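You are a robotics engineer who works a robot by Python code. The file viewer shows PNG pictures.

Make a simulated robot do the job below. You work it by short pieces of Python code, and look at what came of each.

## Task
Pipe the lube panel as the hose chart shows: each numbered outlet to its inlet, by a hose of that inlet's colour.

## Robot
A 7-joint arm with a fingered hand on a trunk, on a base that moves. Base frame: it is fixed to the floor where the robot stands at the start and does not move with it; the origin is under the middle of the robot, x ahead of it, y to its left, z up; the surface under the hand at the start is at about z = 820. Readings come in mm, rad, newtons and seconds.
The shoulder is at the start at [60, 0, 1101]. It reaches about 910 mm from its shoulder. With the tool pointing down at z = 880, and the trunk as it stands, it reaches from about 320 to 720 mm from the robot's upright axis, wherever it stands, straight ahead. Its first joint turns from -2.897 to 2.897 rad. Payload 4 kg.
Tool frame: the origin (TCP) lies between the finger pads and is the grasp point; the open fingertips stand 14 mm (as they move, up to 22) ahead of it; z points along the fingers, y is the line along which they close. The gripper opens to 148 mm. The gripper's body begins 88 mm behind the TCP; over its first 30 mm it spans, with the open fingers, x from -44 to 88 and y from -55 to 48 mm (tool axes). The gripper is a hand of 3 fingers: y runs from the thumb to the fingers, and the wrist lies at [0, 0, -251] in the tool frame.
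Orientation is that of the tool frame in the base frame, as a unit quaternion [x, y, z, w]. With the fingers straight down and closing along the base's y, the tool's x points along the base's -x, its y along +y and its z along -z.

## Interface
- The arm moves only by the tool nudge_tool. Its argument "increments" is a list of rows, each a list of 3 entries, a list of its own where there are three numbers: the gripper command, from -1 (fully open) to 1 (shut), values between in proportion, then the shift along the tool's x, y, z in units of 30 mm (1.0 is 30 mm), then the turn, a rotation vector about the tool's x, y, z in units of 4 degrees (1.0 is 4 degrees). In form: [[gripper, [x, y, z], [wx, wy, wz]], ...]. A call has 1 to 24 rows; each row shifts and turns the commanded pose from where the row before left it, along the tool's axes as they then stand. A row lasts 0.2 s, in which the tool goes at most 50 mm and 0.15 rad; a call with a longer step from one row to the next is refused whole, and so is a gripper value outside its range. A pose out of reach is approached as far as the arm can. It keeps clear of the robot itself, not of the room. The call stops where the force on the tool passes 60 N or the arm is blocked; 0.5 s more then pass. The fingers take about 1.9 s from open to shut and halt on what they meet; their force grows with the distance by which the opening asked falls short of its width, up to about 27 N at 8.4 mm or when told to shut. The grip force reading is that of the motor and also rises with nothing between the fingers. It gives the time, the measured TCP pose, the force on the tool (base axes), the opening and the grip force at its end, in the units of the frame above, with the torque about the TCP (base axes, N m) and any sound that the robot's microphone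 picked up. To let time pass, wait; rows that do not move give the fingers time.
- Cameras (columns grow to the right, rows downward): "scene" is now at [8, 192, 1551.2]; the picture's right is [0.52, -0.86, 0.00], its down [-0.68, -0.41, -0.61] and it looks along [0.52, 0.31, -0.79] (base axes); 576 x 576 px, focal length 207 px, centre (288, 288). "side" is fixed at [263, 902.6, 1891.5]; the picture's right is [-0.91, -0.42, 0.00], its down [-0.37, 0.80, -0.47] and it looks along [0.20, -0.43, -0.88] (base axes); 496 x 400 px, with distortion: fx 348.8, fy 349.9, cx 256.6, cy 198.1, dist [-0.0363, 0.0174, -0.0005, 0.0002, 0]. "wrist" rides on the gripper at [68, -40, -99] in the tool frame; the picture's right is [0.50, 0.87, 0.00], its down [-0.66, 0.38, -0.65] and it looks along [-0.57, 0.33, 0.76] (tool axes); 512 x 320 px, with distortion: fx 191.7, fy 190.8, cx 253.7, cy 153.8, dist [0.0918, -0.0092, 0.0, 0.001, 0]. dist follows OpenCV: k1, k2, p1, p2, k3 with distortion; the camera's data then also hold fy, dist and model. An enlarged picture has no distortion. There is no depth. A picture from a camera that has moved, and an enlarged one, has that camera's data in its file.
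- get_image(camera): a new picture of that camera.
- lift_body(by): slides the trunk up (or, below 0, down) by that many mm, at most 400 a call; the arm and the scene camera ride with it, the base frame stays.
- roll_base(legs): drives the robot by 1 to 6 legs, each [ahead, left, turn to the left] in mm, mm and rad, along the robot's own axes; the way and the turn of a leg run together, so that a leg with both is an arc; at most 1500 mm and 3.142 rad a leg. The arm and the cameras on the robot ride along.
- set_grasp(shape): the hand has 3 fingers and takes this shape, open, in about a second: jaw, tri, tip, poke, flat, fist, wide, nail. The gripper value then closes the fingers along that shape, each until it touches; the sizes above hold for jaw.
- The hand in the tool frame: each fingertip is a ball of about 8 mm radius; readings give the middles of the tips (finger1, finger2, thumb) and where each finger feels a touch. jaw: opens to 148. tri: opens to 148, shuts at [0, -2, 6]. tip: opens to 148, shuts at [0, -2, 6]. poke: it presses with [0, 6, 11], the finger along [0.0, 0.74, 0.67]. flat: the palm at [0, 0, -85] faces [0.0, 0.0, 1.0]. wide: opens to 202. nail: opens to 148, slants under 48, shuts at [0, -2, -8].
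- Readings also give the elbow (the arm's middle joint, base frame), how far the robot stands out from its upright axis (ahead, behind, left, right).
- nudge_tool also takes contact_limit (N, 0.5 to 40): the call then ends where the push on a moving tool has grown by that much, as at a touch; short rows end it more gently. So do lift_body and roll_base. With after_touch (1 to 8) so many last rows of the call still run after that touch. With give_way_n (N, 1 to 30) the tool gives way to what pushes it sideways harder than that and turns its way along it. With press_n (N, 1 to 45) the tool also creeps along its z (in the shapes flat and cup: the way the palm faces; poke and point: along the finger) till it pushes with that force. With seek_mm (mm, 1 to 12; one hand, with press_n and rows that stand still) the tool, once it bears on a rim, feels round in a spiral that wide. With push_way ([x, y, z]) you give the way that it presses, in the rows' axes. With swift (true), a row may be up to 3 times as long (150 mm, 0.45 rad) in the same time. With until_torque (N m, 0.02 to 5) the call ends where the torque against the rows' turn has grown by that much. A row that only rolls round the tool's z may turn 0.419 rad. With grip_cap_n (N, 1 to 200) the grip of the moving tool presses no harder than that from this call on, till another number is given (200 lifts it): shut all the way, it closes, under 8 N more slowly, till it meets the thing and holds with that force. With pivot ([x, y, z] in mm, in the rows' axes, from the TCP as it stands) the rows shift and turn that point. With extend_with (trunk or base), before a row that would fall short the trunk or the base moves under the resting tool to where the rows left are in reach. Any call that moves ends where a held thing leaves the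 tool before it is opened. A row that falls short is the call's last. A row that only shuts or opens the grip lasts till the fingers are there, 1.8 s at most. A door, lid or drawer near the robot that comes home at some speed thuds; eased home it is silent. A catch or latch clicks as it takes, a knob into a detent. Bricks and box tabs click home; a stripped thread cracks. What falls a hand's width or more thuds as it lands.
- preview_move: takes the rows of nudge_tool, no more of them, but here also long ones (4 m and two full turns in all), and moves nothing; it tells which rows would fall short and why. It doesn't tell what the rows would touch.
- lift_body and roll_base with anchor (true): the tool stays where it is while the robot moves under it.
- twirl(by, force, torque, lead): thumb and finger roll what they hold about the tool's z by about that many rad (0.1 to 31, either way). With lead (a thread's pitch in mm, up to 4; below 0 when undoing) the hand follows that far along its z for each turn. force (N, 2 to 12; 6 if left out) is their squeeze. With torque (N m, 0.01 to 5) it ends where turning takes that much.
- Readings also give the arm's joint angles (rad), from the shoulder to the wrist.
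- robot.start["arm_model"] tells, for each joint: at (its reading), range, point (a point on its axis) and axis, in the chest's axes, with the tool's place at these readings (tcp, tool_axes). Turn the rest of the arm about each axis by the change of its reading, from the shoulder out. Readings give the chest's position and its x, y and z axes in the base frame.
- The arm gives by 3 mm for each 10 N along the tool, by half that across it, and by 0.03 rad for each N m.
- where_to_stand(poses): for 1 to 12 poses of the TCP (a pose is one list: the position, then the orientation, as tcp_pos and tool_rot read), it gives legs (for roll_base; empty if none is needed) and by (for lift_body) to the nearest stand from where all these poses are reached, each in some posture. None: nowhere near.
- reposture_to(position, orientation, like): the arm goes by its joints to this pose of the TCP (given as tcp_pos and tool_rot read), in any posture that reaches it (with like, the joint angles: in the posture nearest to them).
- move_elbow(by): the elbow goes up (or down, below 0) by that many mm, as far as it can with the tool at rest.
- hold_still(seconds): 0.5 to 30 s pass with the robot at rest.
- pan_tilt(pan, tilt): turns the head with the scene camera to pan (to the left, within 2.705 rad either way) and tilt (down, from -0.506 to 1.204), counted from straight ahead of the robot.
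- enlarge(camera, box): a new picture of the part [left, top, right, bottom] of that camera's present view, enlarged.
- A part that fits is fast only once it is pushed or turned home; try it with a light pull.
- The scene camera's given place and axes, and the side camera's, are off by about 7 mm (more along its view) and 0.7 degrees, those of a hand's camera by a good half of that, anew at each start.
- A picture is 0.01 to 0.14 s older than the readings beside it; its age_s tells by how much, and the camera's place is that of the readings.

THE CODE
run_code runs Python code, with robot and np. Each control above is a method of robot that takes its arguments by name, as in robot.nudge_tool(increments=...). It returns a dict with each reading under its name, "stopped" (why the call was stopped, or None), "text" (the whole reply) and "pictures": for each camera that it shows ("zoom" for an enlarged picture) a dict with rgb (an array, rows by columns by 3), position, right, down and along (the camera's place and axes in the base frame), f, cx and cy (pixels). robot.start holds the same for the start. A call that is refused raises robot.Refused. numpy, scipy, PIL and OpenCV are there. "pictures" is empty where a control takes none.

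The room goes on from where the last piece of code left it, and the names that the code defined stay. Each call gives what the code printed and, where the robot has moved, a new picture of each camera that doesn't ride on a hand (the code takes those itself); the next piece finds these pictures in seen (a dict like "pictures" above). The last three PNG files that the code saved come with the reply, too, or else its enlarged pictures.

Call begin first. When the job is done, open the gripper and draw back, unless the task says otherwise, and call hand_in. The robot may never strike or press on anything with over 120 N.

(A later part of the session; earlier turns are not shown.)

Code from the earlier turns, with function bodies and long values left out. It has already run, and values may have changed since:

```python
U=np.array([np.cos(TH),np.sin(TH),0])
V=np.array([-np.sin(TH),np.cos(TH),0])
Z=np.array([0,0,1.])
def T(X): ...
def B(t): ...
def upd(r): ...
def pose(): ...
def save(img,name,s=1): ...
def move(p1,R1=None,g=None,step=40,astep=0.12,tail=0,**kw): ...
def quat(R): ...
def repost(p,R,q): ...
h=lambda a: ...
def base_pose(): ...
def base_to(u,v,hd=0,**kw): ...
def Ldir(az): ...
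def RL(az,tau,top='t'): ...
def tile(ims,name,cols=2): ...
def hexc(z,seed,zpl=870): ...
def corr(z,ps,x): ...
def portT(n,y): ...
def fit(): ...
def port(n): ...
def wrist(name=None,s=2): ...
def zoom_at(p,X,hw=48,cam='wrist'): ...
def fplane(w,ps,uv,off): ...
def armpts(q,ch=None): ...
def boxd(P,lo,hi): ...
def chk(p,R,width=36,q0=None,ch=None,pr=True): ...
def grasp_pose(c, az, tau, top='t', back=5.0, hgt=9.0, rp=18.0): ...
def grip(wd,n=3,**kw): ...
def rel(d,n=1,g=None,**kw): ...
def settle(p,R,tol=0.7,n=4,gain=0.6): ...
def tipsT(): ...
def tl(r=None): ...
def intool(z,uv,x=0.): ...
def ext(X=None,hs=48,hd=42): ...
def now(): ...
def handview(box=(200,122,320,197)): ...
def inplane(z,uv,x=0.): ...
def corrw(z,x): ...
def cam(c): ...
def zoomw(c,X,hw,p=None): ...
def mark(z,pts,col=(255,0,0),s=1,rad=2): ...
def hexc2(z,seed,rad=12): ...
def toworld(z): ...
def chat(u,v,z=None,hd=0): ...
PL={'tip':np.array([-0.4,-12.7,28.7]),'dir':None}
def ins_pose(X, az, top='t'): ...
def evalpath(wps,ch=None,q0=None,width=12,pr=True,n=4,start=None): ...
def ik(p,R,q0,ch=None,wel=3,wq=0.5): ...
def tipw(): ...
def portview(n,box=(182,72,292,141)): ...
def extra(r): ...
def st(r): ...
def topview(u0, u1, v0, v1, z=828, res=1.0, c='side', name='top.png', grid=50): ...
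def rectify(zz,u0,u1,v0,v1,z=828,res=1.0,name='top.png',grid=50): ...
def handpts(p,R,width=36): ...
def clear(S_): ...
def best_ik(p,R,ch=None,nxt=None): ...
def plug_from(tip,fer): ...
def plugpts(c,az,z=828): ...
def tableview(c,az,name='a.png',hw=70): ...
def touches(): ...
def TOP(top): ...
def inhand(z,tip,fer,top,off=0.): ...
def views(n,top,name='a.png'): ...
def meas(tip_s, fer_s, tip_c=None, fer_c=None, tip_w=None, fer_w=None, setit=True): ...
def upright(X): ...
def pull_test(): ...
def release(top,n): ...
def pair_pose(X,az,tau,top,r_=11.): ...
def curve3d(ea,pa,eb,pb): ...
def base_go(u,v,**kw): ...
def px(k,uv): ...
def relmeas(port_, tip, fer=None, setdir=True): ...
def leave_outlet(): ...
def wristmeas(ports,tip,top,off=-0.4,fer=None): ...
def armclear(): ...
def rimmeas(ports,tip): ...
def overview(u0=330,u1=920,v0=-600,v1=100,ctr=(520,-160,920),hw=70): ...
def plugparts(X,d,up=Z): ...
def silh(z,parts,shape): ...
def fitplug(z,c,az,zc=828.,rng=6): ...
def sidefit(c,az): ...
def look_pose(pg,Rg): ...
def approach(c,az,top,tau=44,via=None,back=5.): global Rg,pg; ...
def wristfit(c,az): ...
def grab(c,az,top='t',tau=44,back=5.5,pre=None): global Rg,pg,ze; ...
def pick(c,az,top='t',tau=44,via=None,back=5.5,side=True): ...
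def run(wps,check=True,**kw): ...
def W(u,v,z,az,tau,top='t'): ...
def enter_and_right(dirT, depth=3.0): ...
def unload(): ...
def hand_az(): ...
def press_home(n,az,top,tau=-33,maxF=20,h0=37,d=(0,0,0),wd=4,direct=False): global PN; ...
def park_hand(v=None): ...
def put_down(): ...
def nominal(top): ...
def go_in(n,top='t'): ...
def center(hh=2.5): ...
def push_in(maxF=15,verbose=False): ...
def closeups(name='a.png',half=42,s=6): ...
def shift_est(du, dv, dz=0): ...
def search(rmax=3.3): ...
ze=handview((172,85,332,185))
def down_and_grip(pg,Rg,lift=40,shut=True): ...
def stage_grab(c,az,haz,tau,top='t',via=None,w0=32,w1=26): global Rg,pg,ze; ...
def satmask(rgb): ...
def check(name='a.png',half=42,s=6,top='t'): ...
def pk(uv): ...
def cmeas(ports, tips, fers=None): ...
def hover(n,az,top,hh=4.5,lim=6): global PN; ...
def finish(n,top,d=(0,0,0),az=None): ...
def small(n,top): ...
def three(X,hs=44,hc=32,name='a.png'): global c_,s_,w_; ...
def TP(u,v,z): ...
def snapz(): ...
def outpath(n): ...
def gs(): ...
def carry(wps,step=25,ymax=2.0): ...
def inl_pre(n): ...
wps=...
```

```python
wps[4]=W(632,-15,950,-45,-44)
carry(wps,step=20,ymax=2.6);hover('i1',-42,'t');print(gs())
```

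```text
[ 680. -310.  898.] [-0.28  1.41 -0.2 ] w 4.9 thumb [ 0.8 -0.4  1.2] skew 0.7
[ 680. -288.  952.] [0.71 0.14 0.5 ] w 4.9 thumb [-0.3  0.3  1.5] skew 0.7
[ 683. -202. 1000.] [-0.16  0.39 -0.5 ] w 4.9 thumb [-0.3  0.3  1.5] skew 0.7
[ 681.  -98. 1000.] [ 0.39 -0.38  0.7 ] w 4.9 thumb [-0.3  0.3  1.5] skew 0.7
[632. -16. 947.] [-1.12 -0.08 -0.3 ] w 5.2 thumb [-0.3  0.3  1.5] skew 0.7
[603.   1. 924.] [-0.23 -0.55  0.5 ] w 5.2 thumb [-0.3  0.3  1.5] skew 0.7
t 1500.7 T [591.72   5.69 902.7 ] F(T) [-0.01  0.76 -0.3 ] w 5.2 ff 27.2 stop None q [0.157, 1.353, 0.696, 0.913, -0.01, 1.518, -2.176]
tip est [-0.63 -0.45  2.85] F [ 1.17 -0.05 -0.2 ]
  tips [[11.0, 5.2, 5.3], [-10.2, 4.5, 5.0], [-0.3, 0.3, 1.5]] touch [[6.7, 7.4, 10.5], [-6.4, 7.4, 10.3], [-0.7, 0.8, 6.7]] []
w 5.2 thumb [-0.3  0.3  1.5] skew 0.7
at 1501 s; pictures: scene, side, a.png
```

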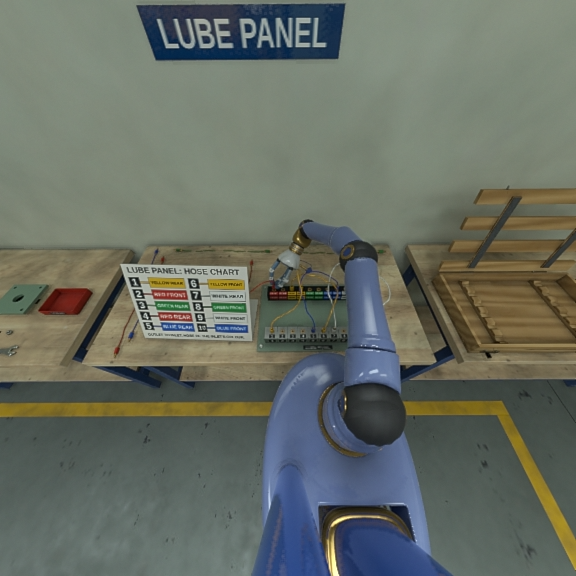

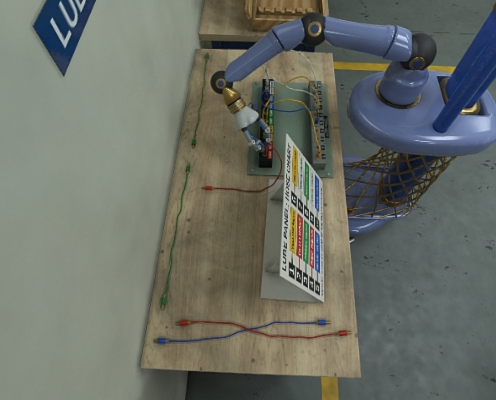

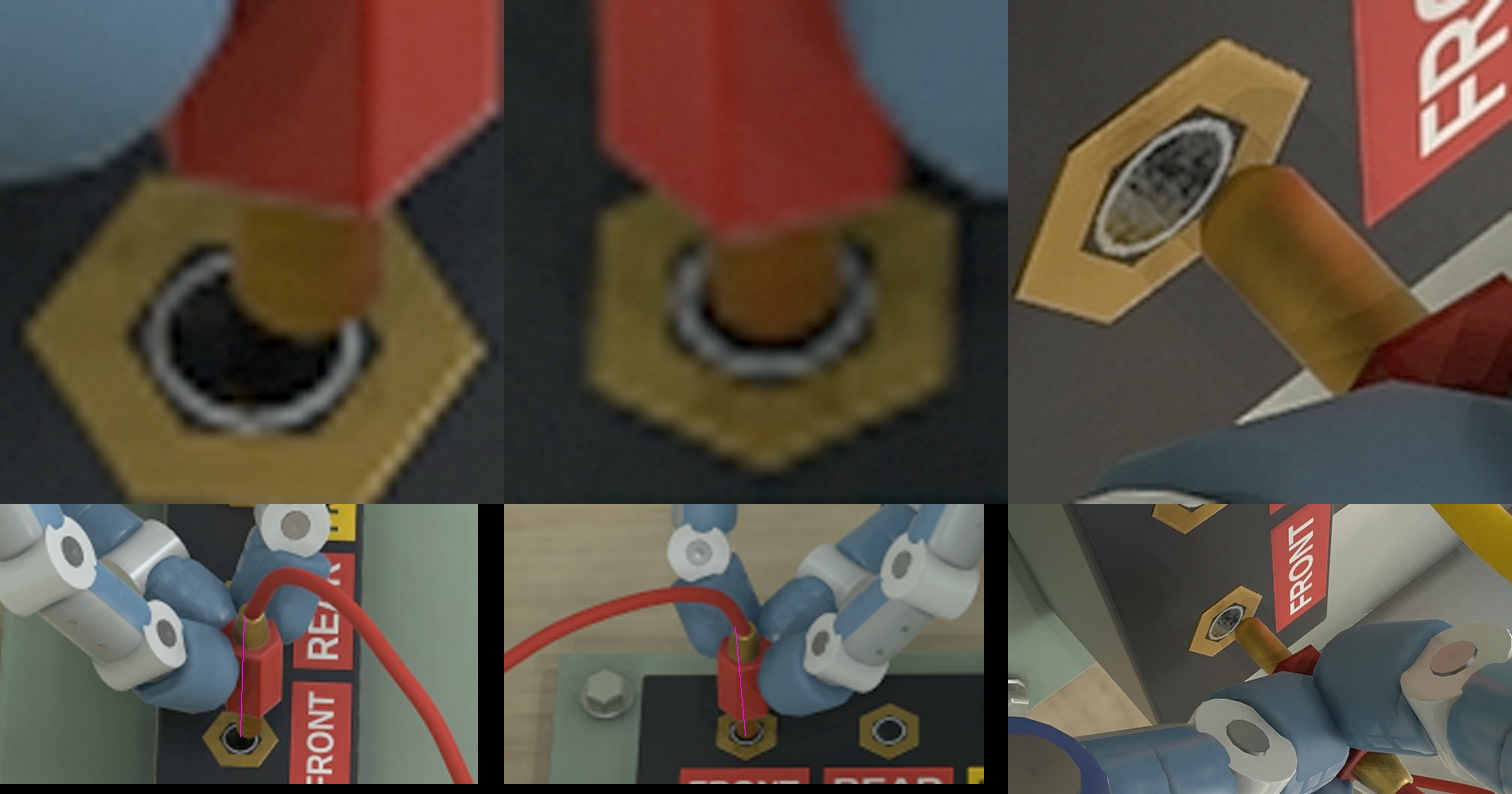

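```python
cmeas([(254,341),(771,300),(1164,187)],[(307,285),(775,291),(1236,200)],[(253,616),(745,629)])
center(2.0);check();print(gs())
```

```text
tip [-1.9  -0.51  3.09] [0.11, 0.14, 0.09] was [-0.63 -0.45  2.85]
fer [-1.6  -1.95 46.82] [0.49, 0.49] len 43.8 dir [-0.01  0.03 -1.  ]
centre [-0.02 -0.31  1.92] 2
tip est [ 0.17 -0.25  2.  ] F [-0.25 -0.87 -0.6 ]
  tips [[11.0, 5.2, 5.3], [-10.2, 4.5, 5.0], [-0.3, 0.3, 1.5]] touch [[6.2, 7.1, 11.3], [-6.4, 6.8, 11.4], [0.1, 1.2, 6.6]] []
w 5.2 thumb [-0.3  0.3  1.5] skew 0.7
at 1504 s; pictures: scene, side, a.png
```

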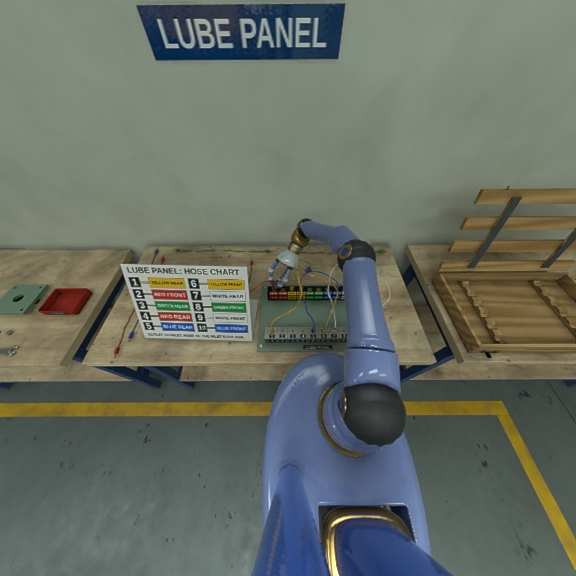

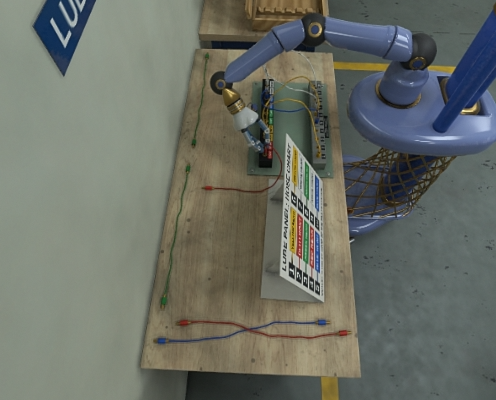

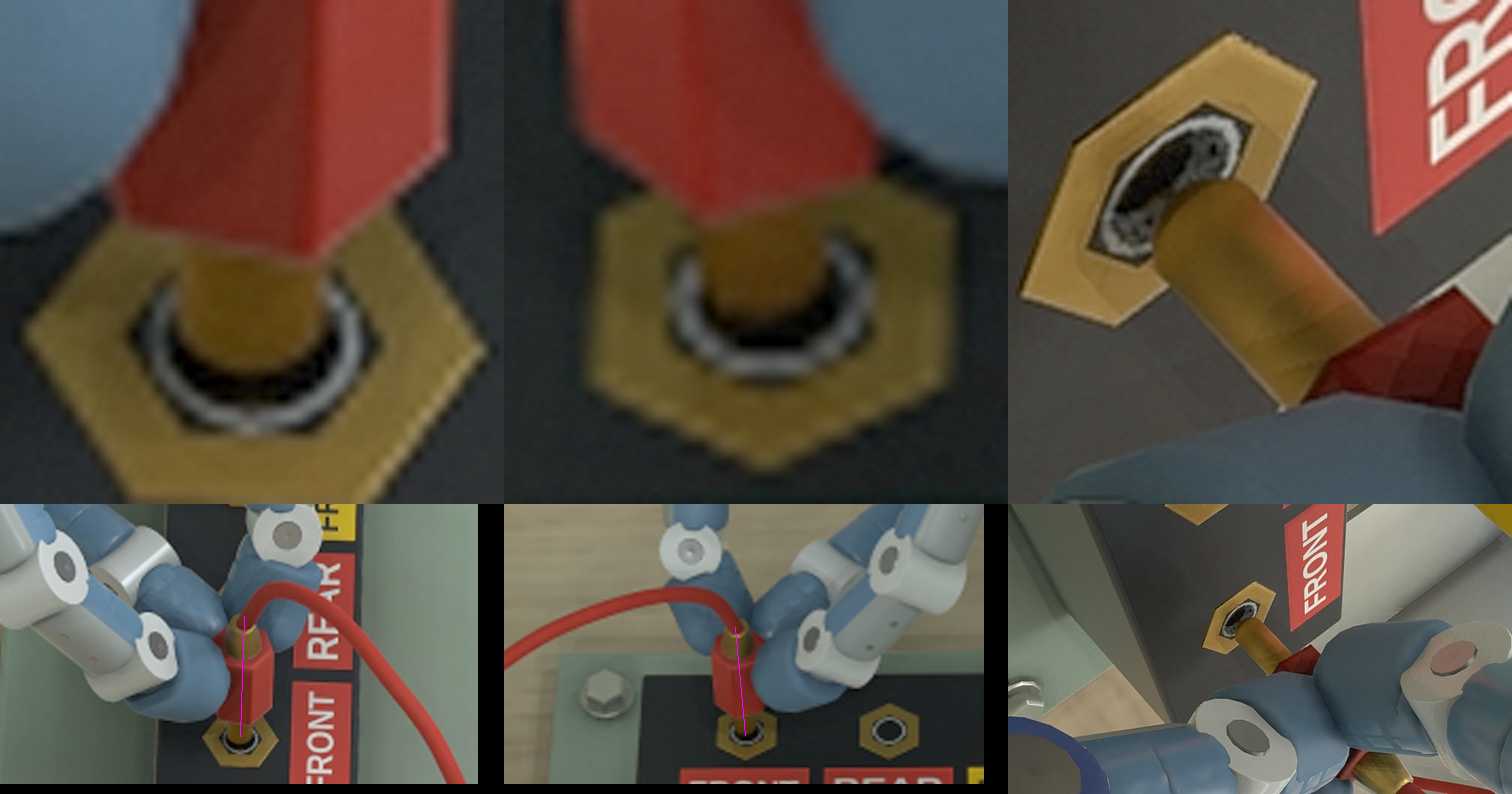

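```python
shift_est(0,0.3)
finish('i1','t',az=-42)
```

```text
heard snap at [  0.05  -0.24 -16.2 ] [ 0.1 -0.8  9.3]
snap 0.6:-0.9 -0.5:-0.4 -1.9:0.1 -1.0:-0.1 -1.2:0.5 -3.2:2.1 -3.7:3.8 -6.1:2.6 -6.6:2.7 -8.1:4.0 -8.2:6.8 -9.2:9.1 -10.8:11.1 -11.1:11.5 -13.1:12.4 -13.3:12.5 -16.2:9.3 [  0.05  -0.24 -16.2 ] [ 0.1 -0.8  9.3]
pull [-0.3 -0.2 -4.4] rose 1.2 True None
released i1 [0.02 0.32 0.2 ] None
i1 snap ['o7', 'i10', 'i9', 'o9', 'i4', 'o1', 'i3', 'o6', 'i8', 'o5', 'i1'] {'plugs': 99}
at 1517 s; pictures: scene, side, a.png
```

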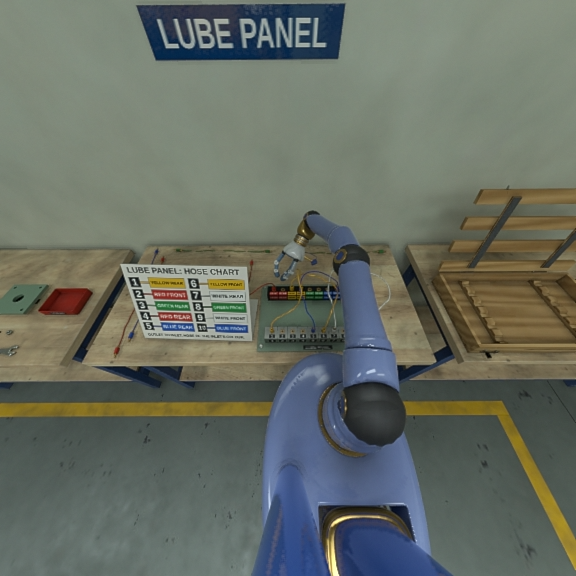

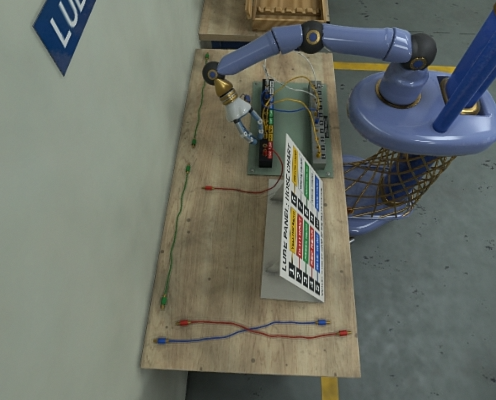

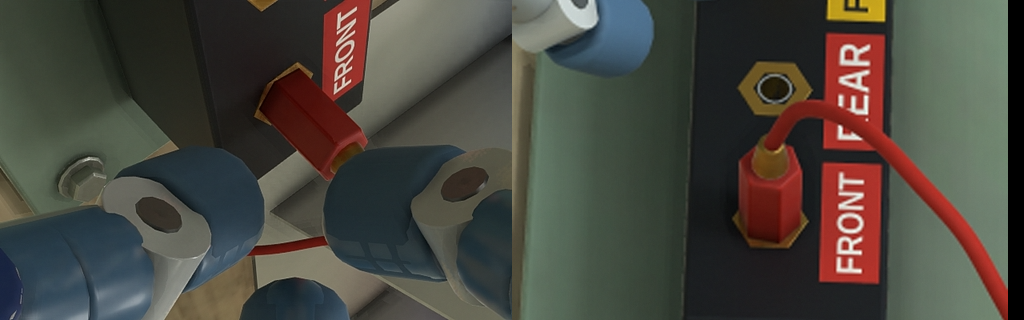

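```python
v=T(port('i1'))[1]
run([W(645,v-50,1000,-55,-15),W(620,v-100,1180,-80,5),W(470,-330,1230,-60,0)])
im,_=topview(480,920,-150,300,res=0.8,name='a.png')
c,az=sidefit((775,125),0)
for haz,tau in[(0,41),(20,41),(30,41),(40,41),(50,41)]:
    pg,Rg=grasp_pose(c,haz,tau,'t',back=0,hgt=8.5);ph=B([660,0,1230]);q0=best_ik(ph,Rg);print(haz,tau,q0)
    if q0 is not None: evalpath([(pg+Z*130,Rg),(pg,Rg)],None,q0,28,start=(ph,Rg))
```

```text
t 1524.4 T [ 472.6  -331.27 1227.5 ] F(T) [-0.64 -1.03 -0.5 ] w 13.1 ff 0.1 stop None q [0.572, 0.052, 0.223, 1.649, -0.007, 1.443, -2.442]
side fit [775.68 138.51] 0.6 q 0.81
0 41 [-0.44  0.21  0.06  1.64 -0.51  0.71 -2.36]
[779. 139. 970.] [-0.6   1.01 -0.    1.11 -0.8   0.54 -1.95] m 0.79 e 0.2 {}
[779. 139. 840.] [-0.6   1.27 -0.    1.02 -1.05  0.44 -1.66] m 0.79 e 0.4 {'a_chart': -40, 'h_table': -1}
20 41 [ 0.3   0.22  0.77  1.69 -0.34  0.59 -2.88]
[778. 139. 970.] [-0.51  0.95 -0.    1.24 -0.4   0.26 -2.63] m 0.20 e 0.2 {}
[778. 139. 840.] [-0.52  1.21 -0.01  1.16 -1.    0.12 -2.02] m 0.47 e 0.3 {'a_chart': 1, 'h_table': -1}
30 41 [-0.54  0.18 -0.29  1.68  0.38  0.62  2.65]
[778. 140. 970.] [-0.49  0.94 -0.06  1.25  0.32  0.24  2.81] m 0.19 e 0.2 {}
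[778. 140. 840.] [-0.45  1.2   0.02  1.17  0.54  0.06  2.54] m 0.22 e 0.3 {'a_chart': 26, 'h_table': -1}
40 41 [-0.27  0.21 -0.06  1.64  0.51  0.7   2.37]
[778. 140. 970.] [-0.41  0.96 -0.    1.22  0.62  0.33  2.33] m 0.66 e 0.2 {}
[778. 140. 840.] [-0.41  1.22  0.    1.14  1.12  0.2   1.81] m 0.78 e 0.3 {'h_table': -1, 'a_chart': 49}
50 41 [-0.17  0.26 -0.01  1.57  0.62  0.83  2.12]
[778. 141. 970.] [-0.37  0.99 -0.    1.15  0.78  0.47  2.03] m 0.93 e 0.2 {}
[778. 141. 840.] [-0.37  1.25  0.    1.07  1.09  0.36  1.69] m 0.81 e 0.3 {'h_table': -1}
at 1524 s; pictures: scene, side, a.png
```

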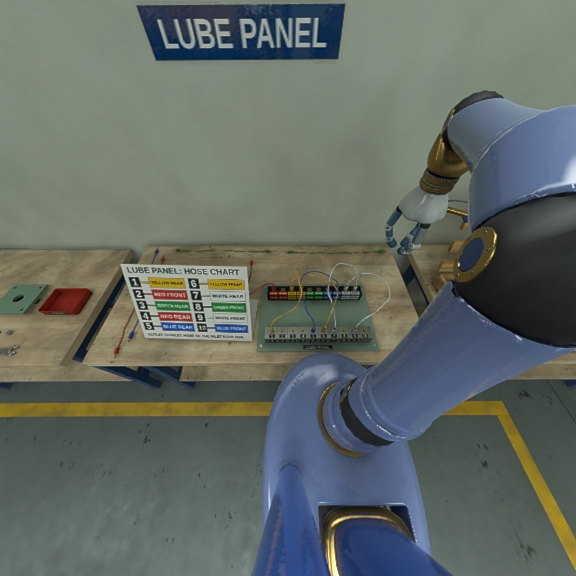

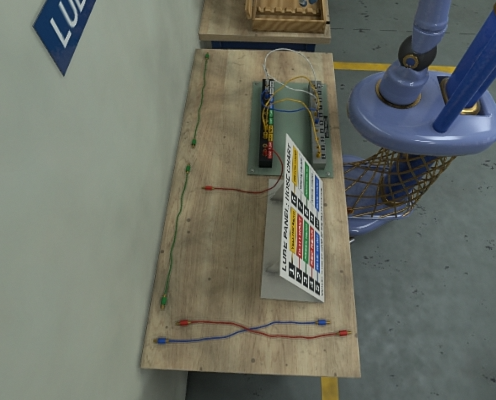

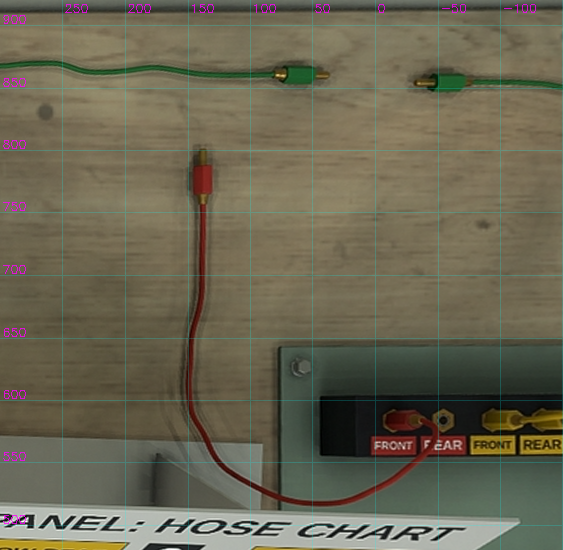

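```python
for haz,tau in[(25,32),(30,34),(34,36)]:
    pg,Rg=grasp_pose(c,haz,tau,'t',back=0,hgt=8.5);ph=B([660,0,1230]);q0=best_ik(ph,Rg);print(haz,tau,q0)
    if q0 is not None: evalpath([(pg+Z*130,Rg),(pg,Rg),W(790,170,860,42,tau),W(802,200,850,52,tau)],None,q0,28,start=(ph,Rg))
pg,Rg=grasp_pose((800,197),42,41,'t',back=5,hgt=8.5);q0=best_ik(ph,Rg);evalpath([(pg+Z*130,Rg),(look_pose(pg,Rg),Rg),(pg,Rg)],None,q0,28,start=(ph,Rg))
```

```text
25 32 [-0.73  0.28 -0.51  1.5   0.3   0.85  2.84]
[780. 140. 969.] [-0.61  1.03 -0.28  1.02  0.35  0.56  3.  ] m 0.01 e 0.3 {}
[780. 140. 839.] [-0.57  1.26 -0.2   0.97  0.33  0.37  3.  ] m 0.01 e 0.4 {'a_chart': 9, 'h_table': -1}
[790. 170. 860.] [-0.45  1.33  0.    0.74  0.28  0.55  2.66] m 0.03 e 0.6 {'h_table': 5, 'a_chart': 19}
[802. 200. 850.] [-0.46  1.58 -0.    0.26  0.32  0.8   2.53] m 0.23 e 10.1 {'a_chart': 24, 'h_table': 10}
30 34 [-0.51  0.25 -0.27  1.53  0.28  0.8   2.75]
[779. 141. 970.] [-0.51  1.   -0.09  1.08  0.22  0.48  2.94] m 0.06 e 0.2 {}
[779. 141. 840.] [-0.49  1.24 -0.06  1.02  0.27  0.3   2.88] m 0.08 e 0.4 {'a_chart': 23, 'h_table': -1}
[790. 170. 860.] [-0.45  1.31  0.    0.81  0.34  0.48  2.6 ] m 0.19 e 0.5 {'h_table': 5, 'a_chart': 27}
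[802. 200. 850.] [-0.45  1.57 -0.    0.29  0.36  0.76  2.49] m 0.26 e 5.5 {'a_chart': 26, 'h_table': 10}
34 36 [-0.47  0.24 -0.25  1.57  0.37  0.78  2.61]
[779. 141. 970.] [-0.46  0.98 -0.03  1.13  0.26  0.42  2.8 ] m 0.21 e 0.2 {}
[779. 141. 840.] [-0.44  1.23  0.    1.06  0.36  0.24  2.67] m 0.23 e 0.3 {'a_chart': 34, 'h_table': -1}
[790. 170. 860.] [-0.45  1.29 -0.    0.87  0.42  0.41  2.52] m 0.39 e 0.5 {'h_table': 4, 'a_chart': 34}
[802. 200. 850.] [-0.45  1.53 -0.01  0.39  0.43  0.69  2.42] m 0.35 e 2.3 {'a_chart': 29, 'h_table': 10}
[798. 196. 970.] [-0.47  1.12 -0.01  0.9   0.4   0.46  2.58] m 0.42 e 0.3 {}
[806. 168. 878.] [-0.43  1.26  0.    0.9   0.62  0.35  2.32] m 0.48 e 0.4 {'a_chart': 48}
[798. 196. 840.] [-0.47  1.38 -0.    0.79  0.56  0.33  2.41] m 0.59 e 0.6 {'a_chart': 19, 'h_table': -1}
at 1524 s; pictures: none, as the robot has not moved
```

```python
stage_grab(c,az,36,37,'t',via=(660,0,1230),w0=40,w1=33);print(armclear())
```

```text
side fit [775.66 138.84] 0.0 q 0.81
[779. 141. 970.] [-0.44  0.98 -0.    1.14  0.3   0.4   2.71] m 0.29 e 0.2 {}
[779. 141. 840.] [-0.44  1.23  0.    1.08  0.52  0.23  2.48] m 0.34 e 0.3 {'a_chart': 38, 'h_table': -1}
(array([-0.9,  0.1, -0.2]), np.float64(0.3))
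down [-0.1  -0.88  2.39] [0.93 0.16 2.3 ] tips z [830.69 830.74 852.45]
held: w 3.7 ff 18.6 [[13.4, 4.9, 4.3], [-6.8, 5.1, 5.6], [0.6, -3.0, 3.3]] [[8.5, 6.8, 12.6], None, None] None
{'chart': 44, 'plugs': 99}
at 1549 s; pictures: scene, side, a.png
```

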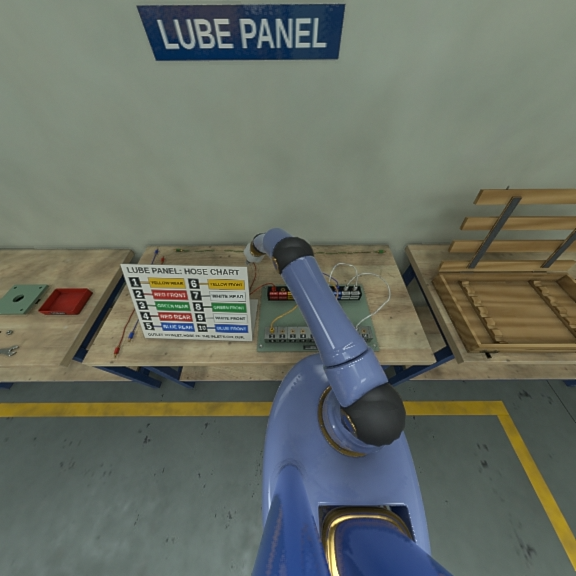

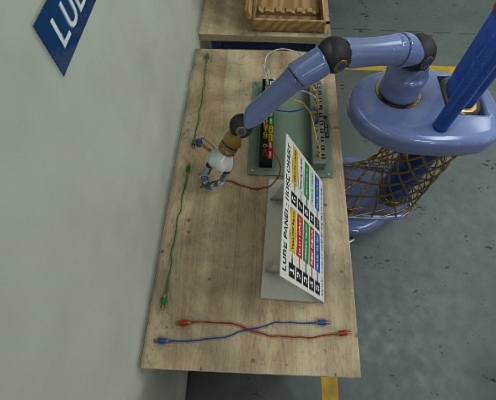

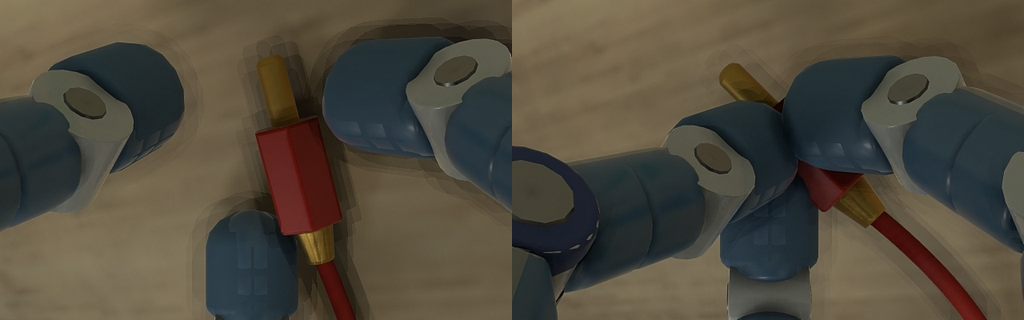

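```python
carry([W(765,130,858,55,37),W(755,128,856,76,37),W(760,146,852,68,37)],step=10,ymax=3)
put_down();move(B([680,20,1150]),RL(60,30),step=30);now()
im,_=topview(480,920,-150,300,res=0.8,name='a.png');c,az=sidefit((759,143),62)
```

```text
[766. 131. 861.] [-0.29  0.34 -0.1 ] w 3.1 thumb [ 0.6 -3.   3.3] skew -1.5
[756. 127. 854.] [ 0.18 -0.08 -1.  ] w 3.2 thumb [ 0.  -1.4  2.7] skew -1.5
[758. 146. 852.] [0.26 0.11 0.4 ] w 3.2 thumb [ 0.  -1.4  2.7] skew -1.5
put [-1.53  0.74  1.1 ] True [835.54 833.69 839.17]
side fit [765.63 142.15] 7.6 q 0.82
at 1559 s; pictures: scene, side, a.png
```

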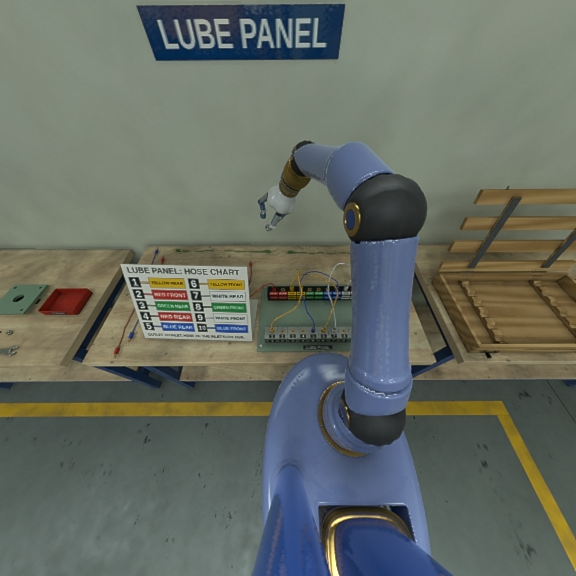

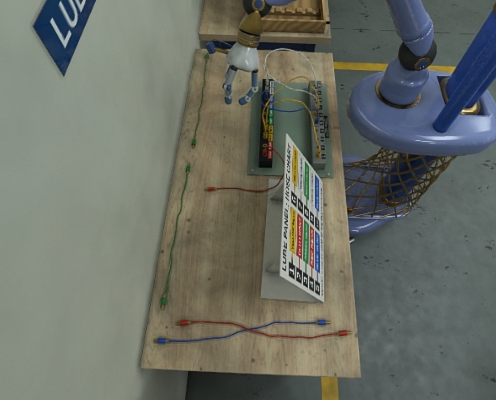

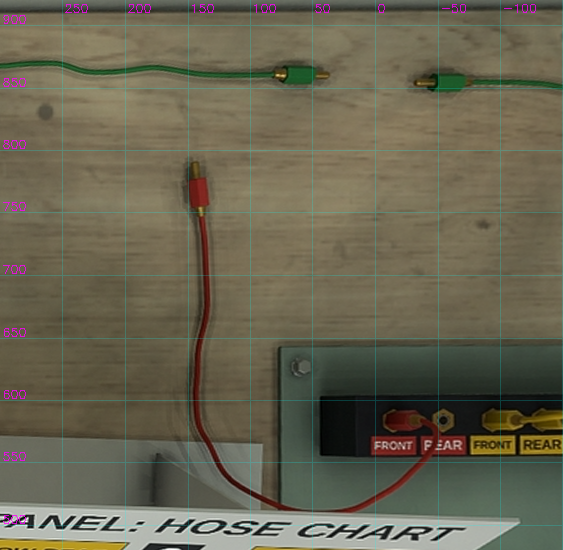

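```python
def skew_grab(c,az,haz,tau=41,back=5.5,via=(660,0,1230),ws=(38,30,24,18)):
    global pg,Rg,ze
    cc=np.array(c[:2])-back*np.array([np.cos(np.radians(az)),np.sin(np.radians(az))])
    pg,Rg=grasp_pose(cc,haz,tau,'t',back=0,hgt=8.5,rp=18.)
    ph=B(via);qg=best_ik(ph,Rg);q,m,e=evalpath([(pg+Z*130,Rg),(pg,Rg)],None,qg,30,start=(ph,Rg))
    if e>2: raise RuntimeError('not reachable')
    grip(ws[0]+4,1);repost(ph,Rg,qg);move(pg+Z*130,Rg,step=30);move(look_pose(pg,Rg),Rg,step=20);now()
    c2,az2,qual,im=wristfit(c,az)
    if qual<.6 or np.linalg.norm(c2-c)>6: save(im,'a.png');raise RuntimeError('check fit')
    cc=c2-back*np.array([np.cos(np.radians(az2)),np.sin(np.radians(az2))]);pg,Rg=grasp_pose(cc,haz,tau,'t',back=0,hgt=8.5,rp=18.)
    move(pg+Z*25,Rg,step=12);grip(ws[0],2);print(settle(pg+Z*12,Rg,tol=.8));ims=[im]
    for w in ws:
        grip(w,2);r=rel(-Z*8,6,contact_limit=2.2);print(w,T(pose()[0]-pg),T(r['ft_force']),tipsT()[:,2])
    ims.append(handview((182,90,332,184)))
    grip(None,3);grip(None,3);rel(Z*8,3);rel(Z*25,4);r=grip(None,4)
    print('held: w',r['grip_width'],'ff',r['finger_force'],r['fingertips'],r.get('touch'),r['stopped'],armclear())
    ze=handview((192,95,312,170));tile(ims+[ze],'a.png',3)
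skew_grab(c,az,39)
```

```text
[762. 143. 970.] [-0.43  0.92  0.    1.3   0.63  0.27  2.34] m 0.62 e 0.2 {}
[762. 143. 840.] [-0.43  1.18  0.01  1.23  1.35  0.16  1.6 ] m 0.80 e 0.3 {'a_chart': 39, 'h_table': -1}
wrist fit [764.31 141.35] 7.5 q 0.83 shift [-1.32 -0.79]
(array([-0.1,  0. ,  0.3]), np.float64(0.2))
38 [0.74 1.38 4.47] [0.17 0.15 0.  ] [830.37 831.26 857.13]
30 [-0.75  0.92  1.57] [-0.41 -0.48 -0.5 ] [829.74 830.21 852.48]
24 [-1.76  0.04 -0.03] [-0.46  0.19  2.3 ] [828.97 828.66 848.93]
18 [1.09 0.91 0.87] [ 1.29 -1.07  3.6 ] [830.51 831.14 847.57]
held: w 0.1 ff 26.6 [[5.2, 3.2, 7.4], [-5.1, 3.8, 7.0], [0.0, -5.0, 6.3]] None None {'chart': 48, 'plugs': 99}
at 1585 s; pictures: scene, side, a.png
```

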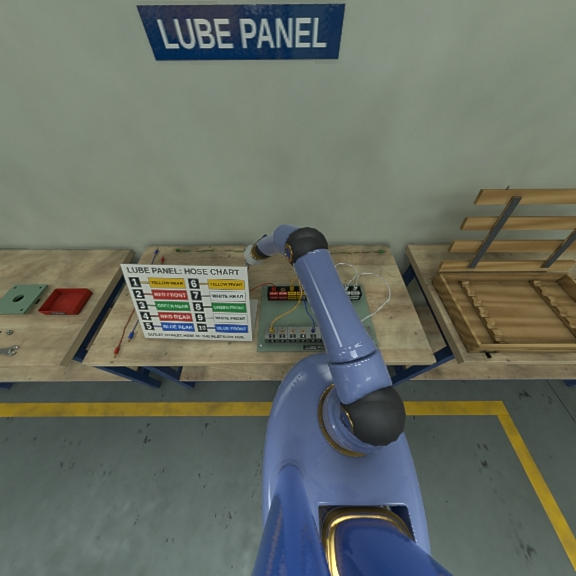

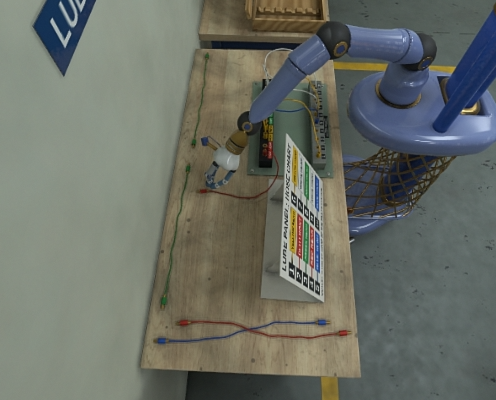

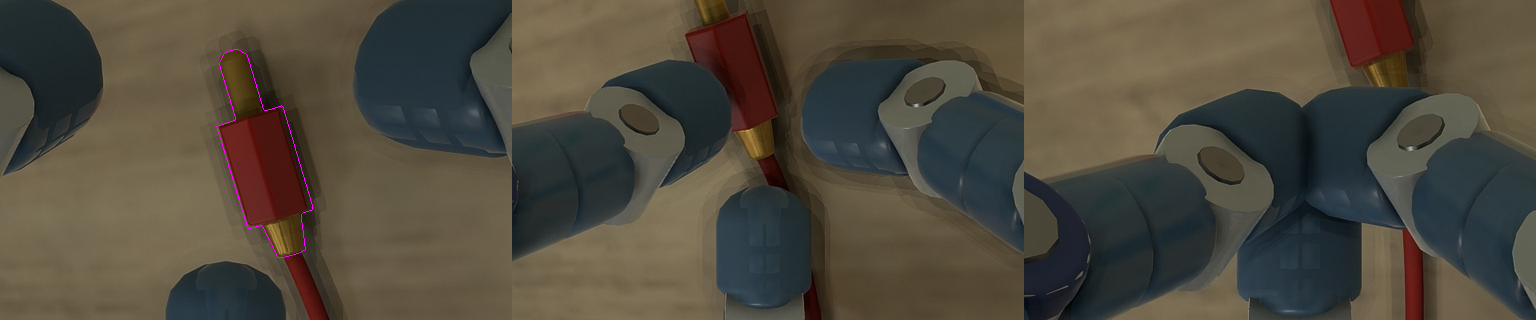

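```python
grip(40,2);c,az=np.array([784.,147.]),5
pg,Rg=grasp_pose(c,35,41,'t',back=0,hgt=8.5);move(look_pose(pg,Rg)+Z*5,Rg,step=12,astep=.05);now()
c,az=sidefit(c,az);c,az,qual,im=wristfit(c,az)
pg,Rg=grasp_pose(c-1.0*T(Ldir(az))[:2],35,41,'t',back=0,hgt=8.5,rp=18.)
evalpath([(pg,Rg)],width=30);save(im,'a.png')
```

```text
side fit [792.59 151.92] 8.7 q 0.83
wrist fit [791.72 150.98] 8.9 q 0.85 shift [-0.87 -0.94]
[793. 152. 840.] [-0.45  1.26 -0.01  1.03  0.69  0.18  2.34] m 0.66 e 0.3 {'a_chart': 32, 'h_table': -1}
at 1590 s; pictures: scene, side, a.png
```

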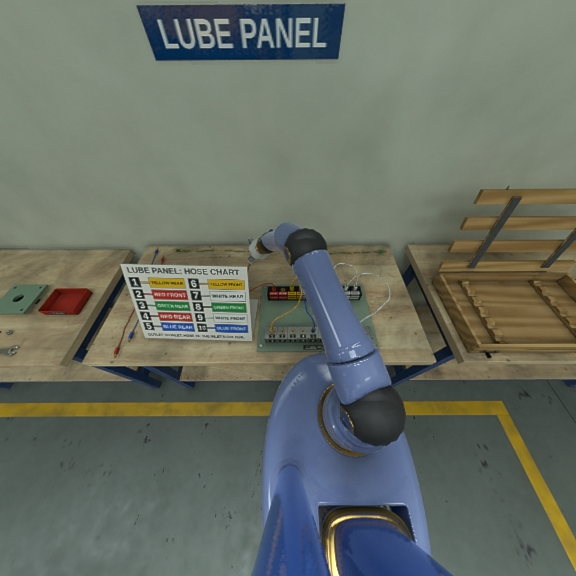

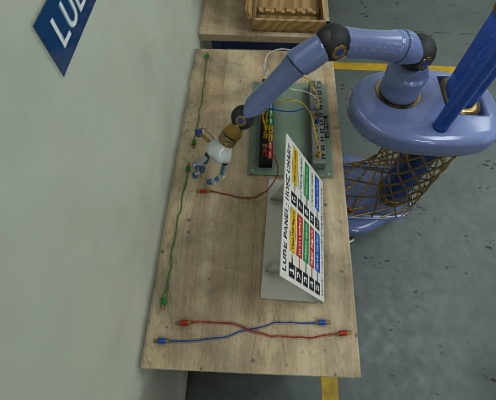

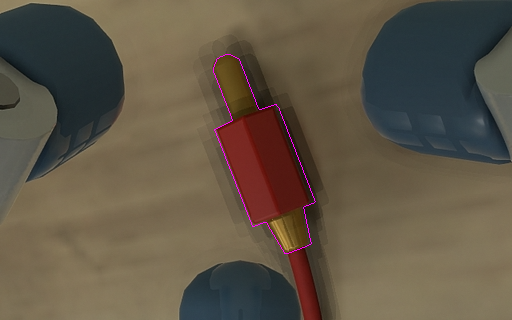

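```python
move(pg+Z*25,Rg,step=12);grip(33,2);print(settle(pg+Z*12,Rg,tol=.7));ims=[]
for w in(33,26):
    grip(w,2);r=rel(-Z*8,6,contact_limit=2.2);print(w,T(pose()[0]-pg),T(r['ft_force']),tipsT()[:,2]);ims.append(handview((182,90,332,184)))
r=grip(20,2);print(T(r['ft_force']),tipsT()[:,2]);tl();ims.append(handview((182,90,332,184)))
tile(ims,'a.png',3)
```

```text
(array([ 0.2, -1.7,  0.8]), np.float64(0.2))
33 [ 0.3  -1.48  4.67] [0.35 0.07 1.1 ] [832.2  832.47 856.08]
26 [-1.3  -1.14  0.07] [ 0.59 -0.14  2.1 ] [829.48 829.58 848.91]
[ 0.42 -0.28  2.4 ] [829.25 829.66 849.48]
  tips [[13.8, 9.5, 6.4], [-15.6, 9.6, 5.7], [-0.2, -21.0, 6.2]] touch [[11.9, 14.2, 16.8], [-11.8, 13.2, 15.1], None] []
at 1601 s; pictures: scene, side, a.png
```

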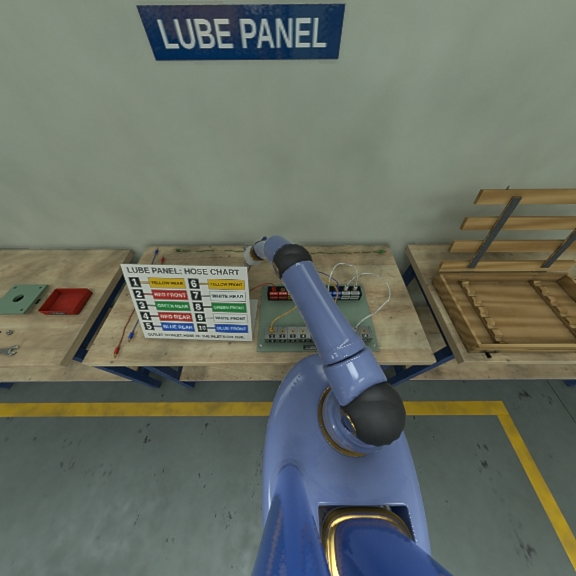

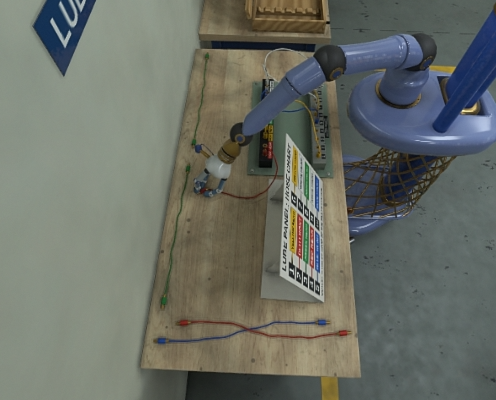

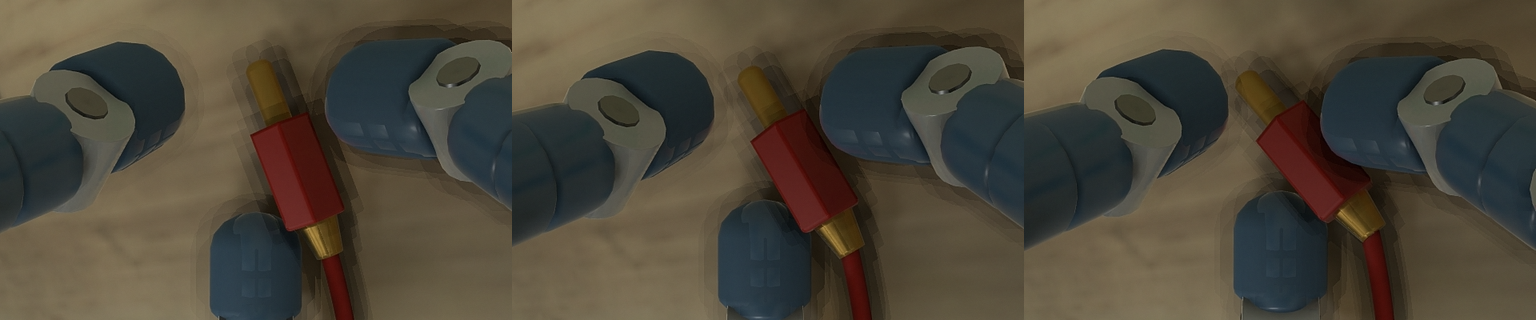

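```python
rel(Z*1.5,1);rel(-Ldir(35)*4,3);r=rel(-Z*5,5,contact_limit=2.2);print(T(pose()[0]-pg),T(r['ft_force']),tipsT()[:,2]);tl()
ims=[ims[-1],handview((182,90,332,184))];tile(ims,'a.png')
```

```text
[-2.86 -4.39 -0.73] [0.76 0.01 1.1 ] [828.7  828.46 846.46]
  tips [[15.1, 9.1, 6.0], [-15.2, 9.0, 6.4], [0.1, -17.8, 5.9]] touch [[11.0, 13.6, 14.9], [-11.1, 11.5, 13.8], None] []
at 1604 s; pictures: scene, side, a.png
```

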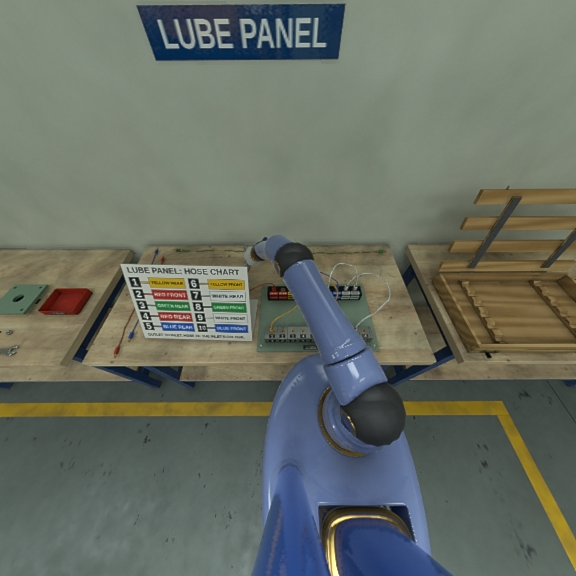

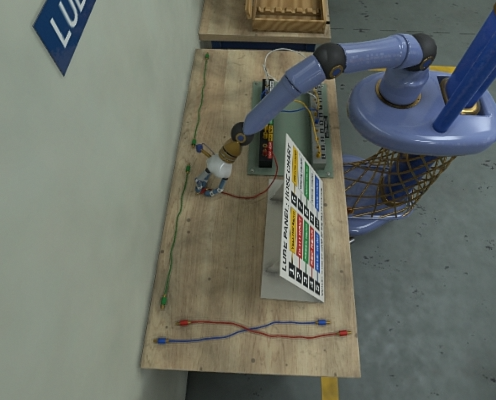

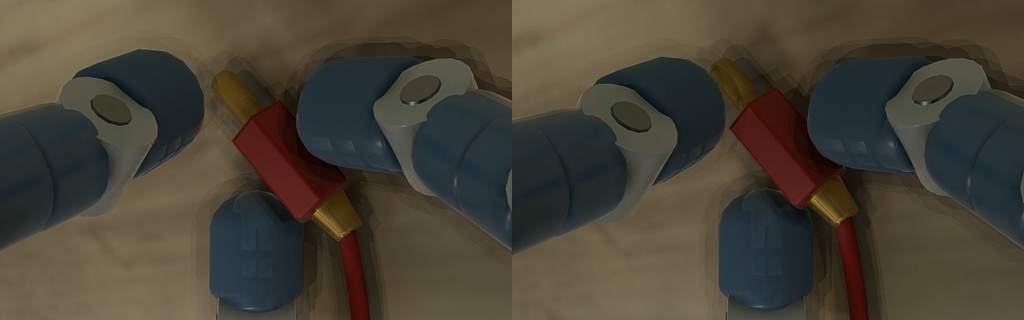

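```python
grip(None,3);grip(None,3);rel(Z*8,3);rel(Z*25,4);r=grip(None,4)
print('held: w',r['grip_width'],'ff',r['finger_force'],r['fingertips'],r.get('touch'),r['stopped'],armclear())
ze=handview((192,95,312,170));tile([ze],'a.png',1)
```

```text
held: w 6.4 ff 27.1 [[9.3, 5.2, 5.1], [-10.8, 4.2, 3.9], [0.2, 0.6, 2.4]] [[6.3, 6.5, 10.9], [-7.1, 5.8, 10.1], [-0.2, 1.1, 7.0]] None {'chart': 41, 'plugs': 99}
at 1609 s; pictures: scene, side, a.png
```

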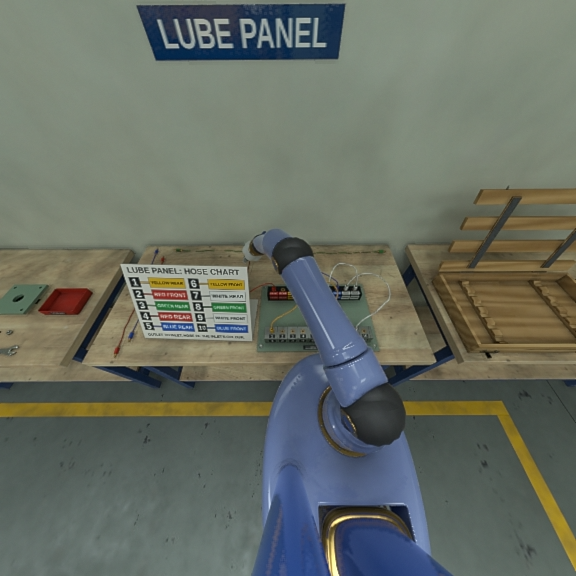

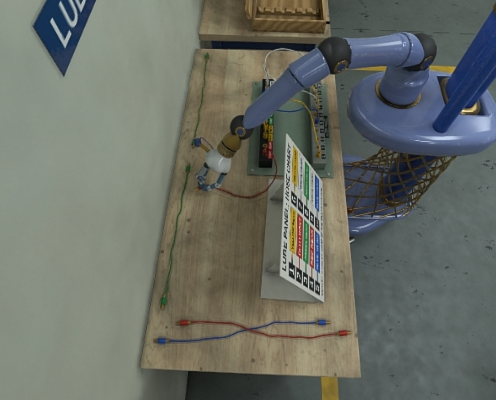

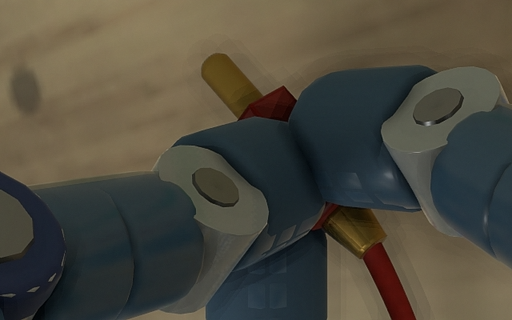

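```python
PL['tip'],PL['dir']=inhand(ze,(212,63),(373,247),'t',off=-0.4)
v=T(port('o2'))[1]
w1=[W(760,110,980,45,39),W(670,55,1140,75,35),W(580,25,1195,115,28),W(480,5,1170,152,19),W(400,-10,1120,172,10)]
evalpath(w1,width=0)
w2=[W(345,v,1040,180,-12),W(352,v,975,180,-36),ins_pose(port('o2')+Z*30-U*14,180,'t')]
ch=chat(-10,v-385);q0=best_ik(*w1[-1],ch);print(q0)
evalpath(w2+[ins_pose(port('o2')-Z*14,180,'t')],ch,q0,0,start=w1[-1])
```

```text
tip [ -0.4  -12.57  29.55] len 43.3 angle 45.9
[760. 110. 980.] [-0.36  0.88 -0.    1.32  0.73  0.4   2.11] m 0.75 e 0.2 {}
[ 670.   55. 1140.] [-0.22  0.56  0.    1.34  0.64  1.03  1.78] m 0.98 e 0.1 {}
[ 580.   25. 1195.] [-0.23  0.52  0.    1.18  0.48  1.55  1.32] m 0.46 e 0.1 {}
[ 480.    5. 1170.] [-0.36  0.33  0.01  1.51  0.25  1.53  0.82] m 0.45 e 0.0 {}
[ 400.  -10. 1120.] [-0.49  0.1   0.03  1.95  0.11  1.24  0.61] m 0.55 e 0.0 {}
[-0.78  0.64  0.    1.14  0.14  1.47  0.9 ]
[ 345.  -23. 1040.] [-1.01  0.42 -0.01  1.77 -0.23  0.86  1.15] m 0.71 e 0.1 {}
[352. -23. 975.] [-1.2   0.53 -0.01  2.01 -1.09  0.66  2.1 ] m 0.56 e 0.0 {}
[368. -22. 931.] [-1.22  0.68 -0.    2.02 -1.44  0.72  2.49] m 0.51 e 0.1 {}
[382. -22. 887.] [-1.18  0.8  -0.    1.98 -1.56  0.7   2.61] m 0.39 e 0.1 {'h_oblock': -2, 'h_plugs': 5}
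at 1609 s; pictures: none, as the robot has not moved
```

```python
carry(w1,step=25,ymax=2.3)
base_go(-10,v-385,anchor=True);upd(robot.pan_tilt(pan=0.5,tilt=0.95));print(gs())
tile([handview((192,95,312,170)),zoomw('side',B([480,-20,1000]),64)['rgb'],zoomw('scene',B([480,-20,1000]),44)['rgb'][80:500]],'a.png',3)
```

```text
[759. 109. 981.] [-0.14 -0.59 -0.2 ] w 6.4 thumb [0.2 0.6 2.4] skew 1.0
[ 671.   55. 1140.] [ 0.31  0.74 -0.6 ] w 6.4 thumb [-0.4  0.1  0.9] skew 1.0
[ 578.   26. 1194.] [0.41 0.48 0.  ] w 6.5 thumb [-0.4  0.1  0.9] skew 1.0
[ 481.    6. 1170.] [-0.52 -0.22 -0.2 ] w 6.5 thumb [-0.4  0.1  0.9] skew 1.0
[ 399.  -12. 1119.] [ 0.04  0.09 -1.1 ] w 6.5 thumb [-0.3  1.4  0.9] skew 1.0
base (array([  31.22, -199.54, 1149.2 ]), np.float64(0.03127965446743907)) None [103.2, -170.0, 0.397]
base (array([ -10.43, -406.45, 1149.3 ]), np.float64(0.08240117558165708)) None [143.2, -381.8, 0.394]
w 6.5 thumb [-0.3  1.4  0.9] skew 1.0
at 1626 s; pictures: scene, side, a.png
```

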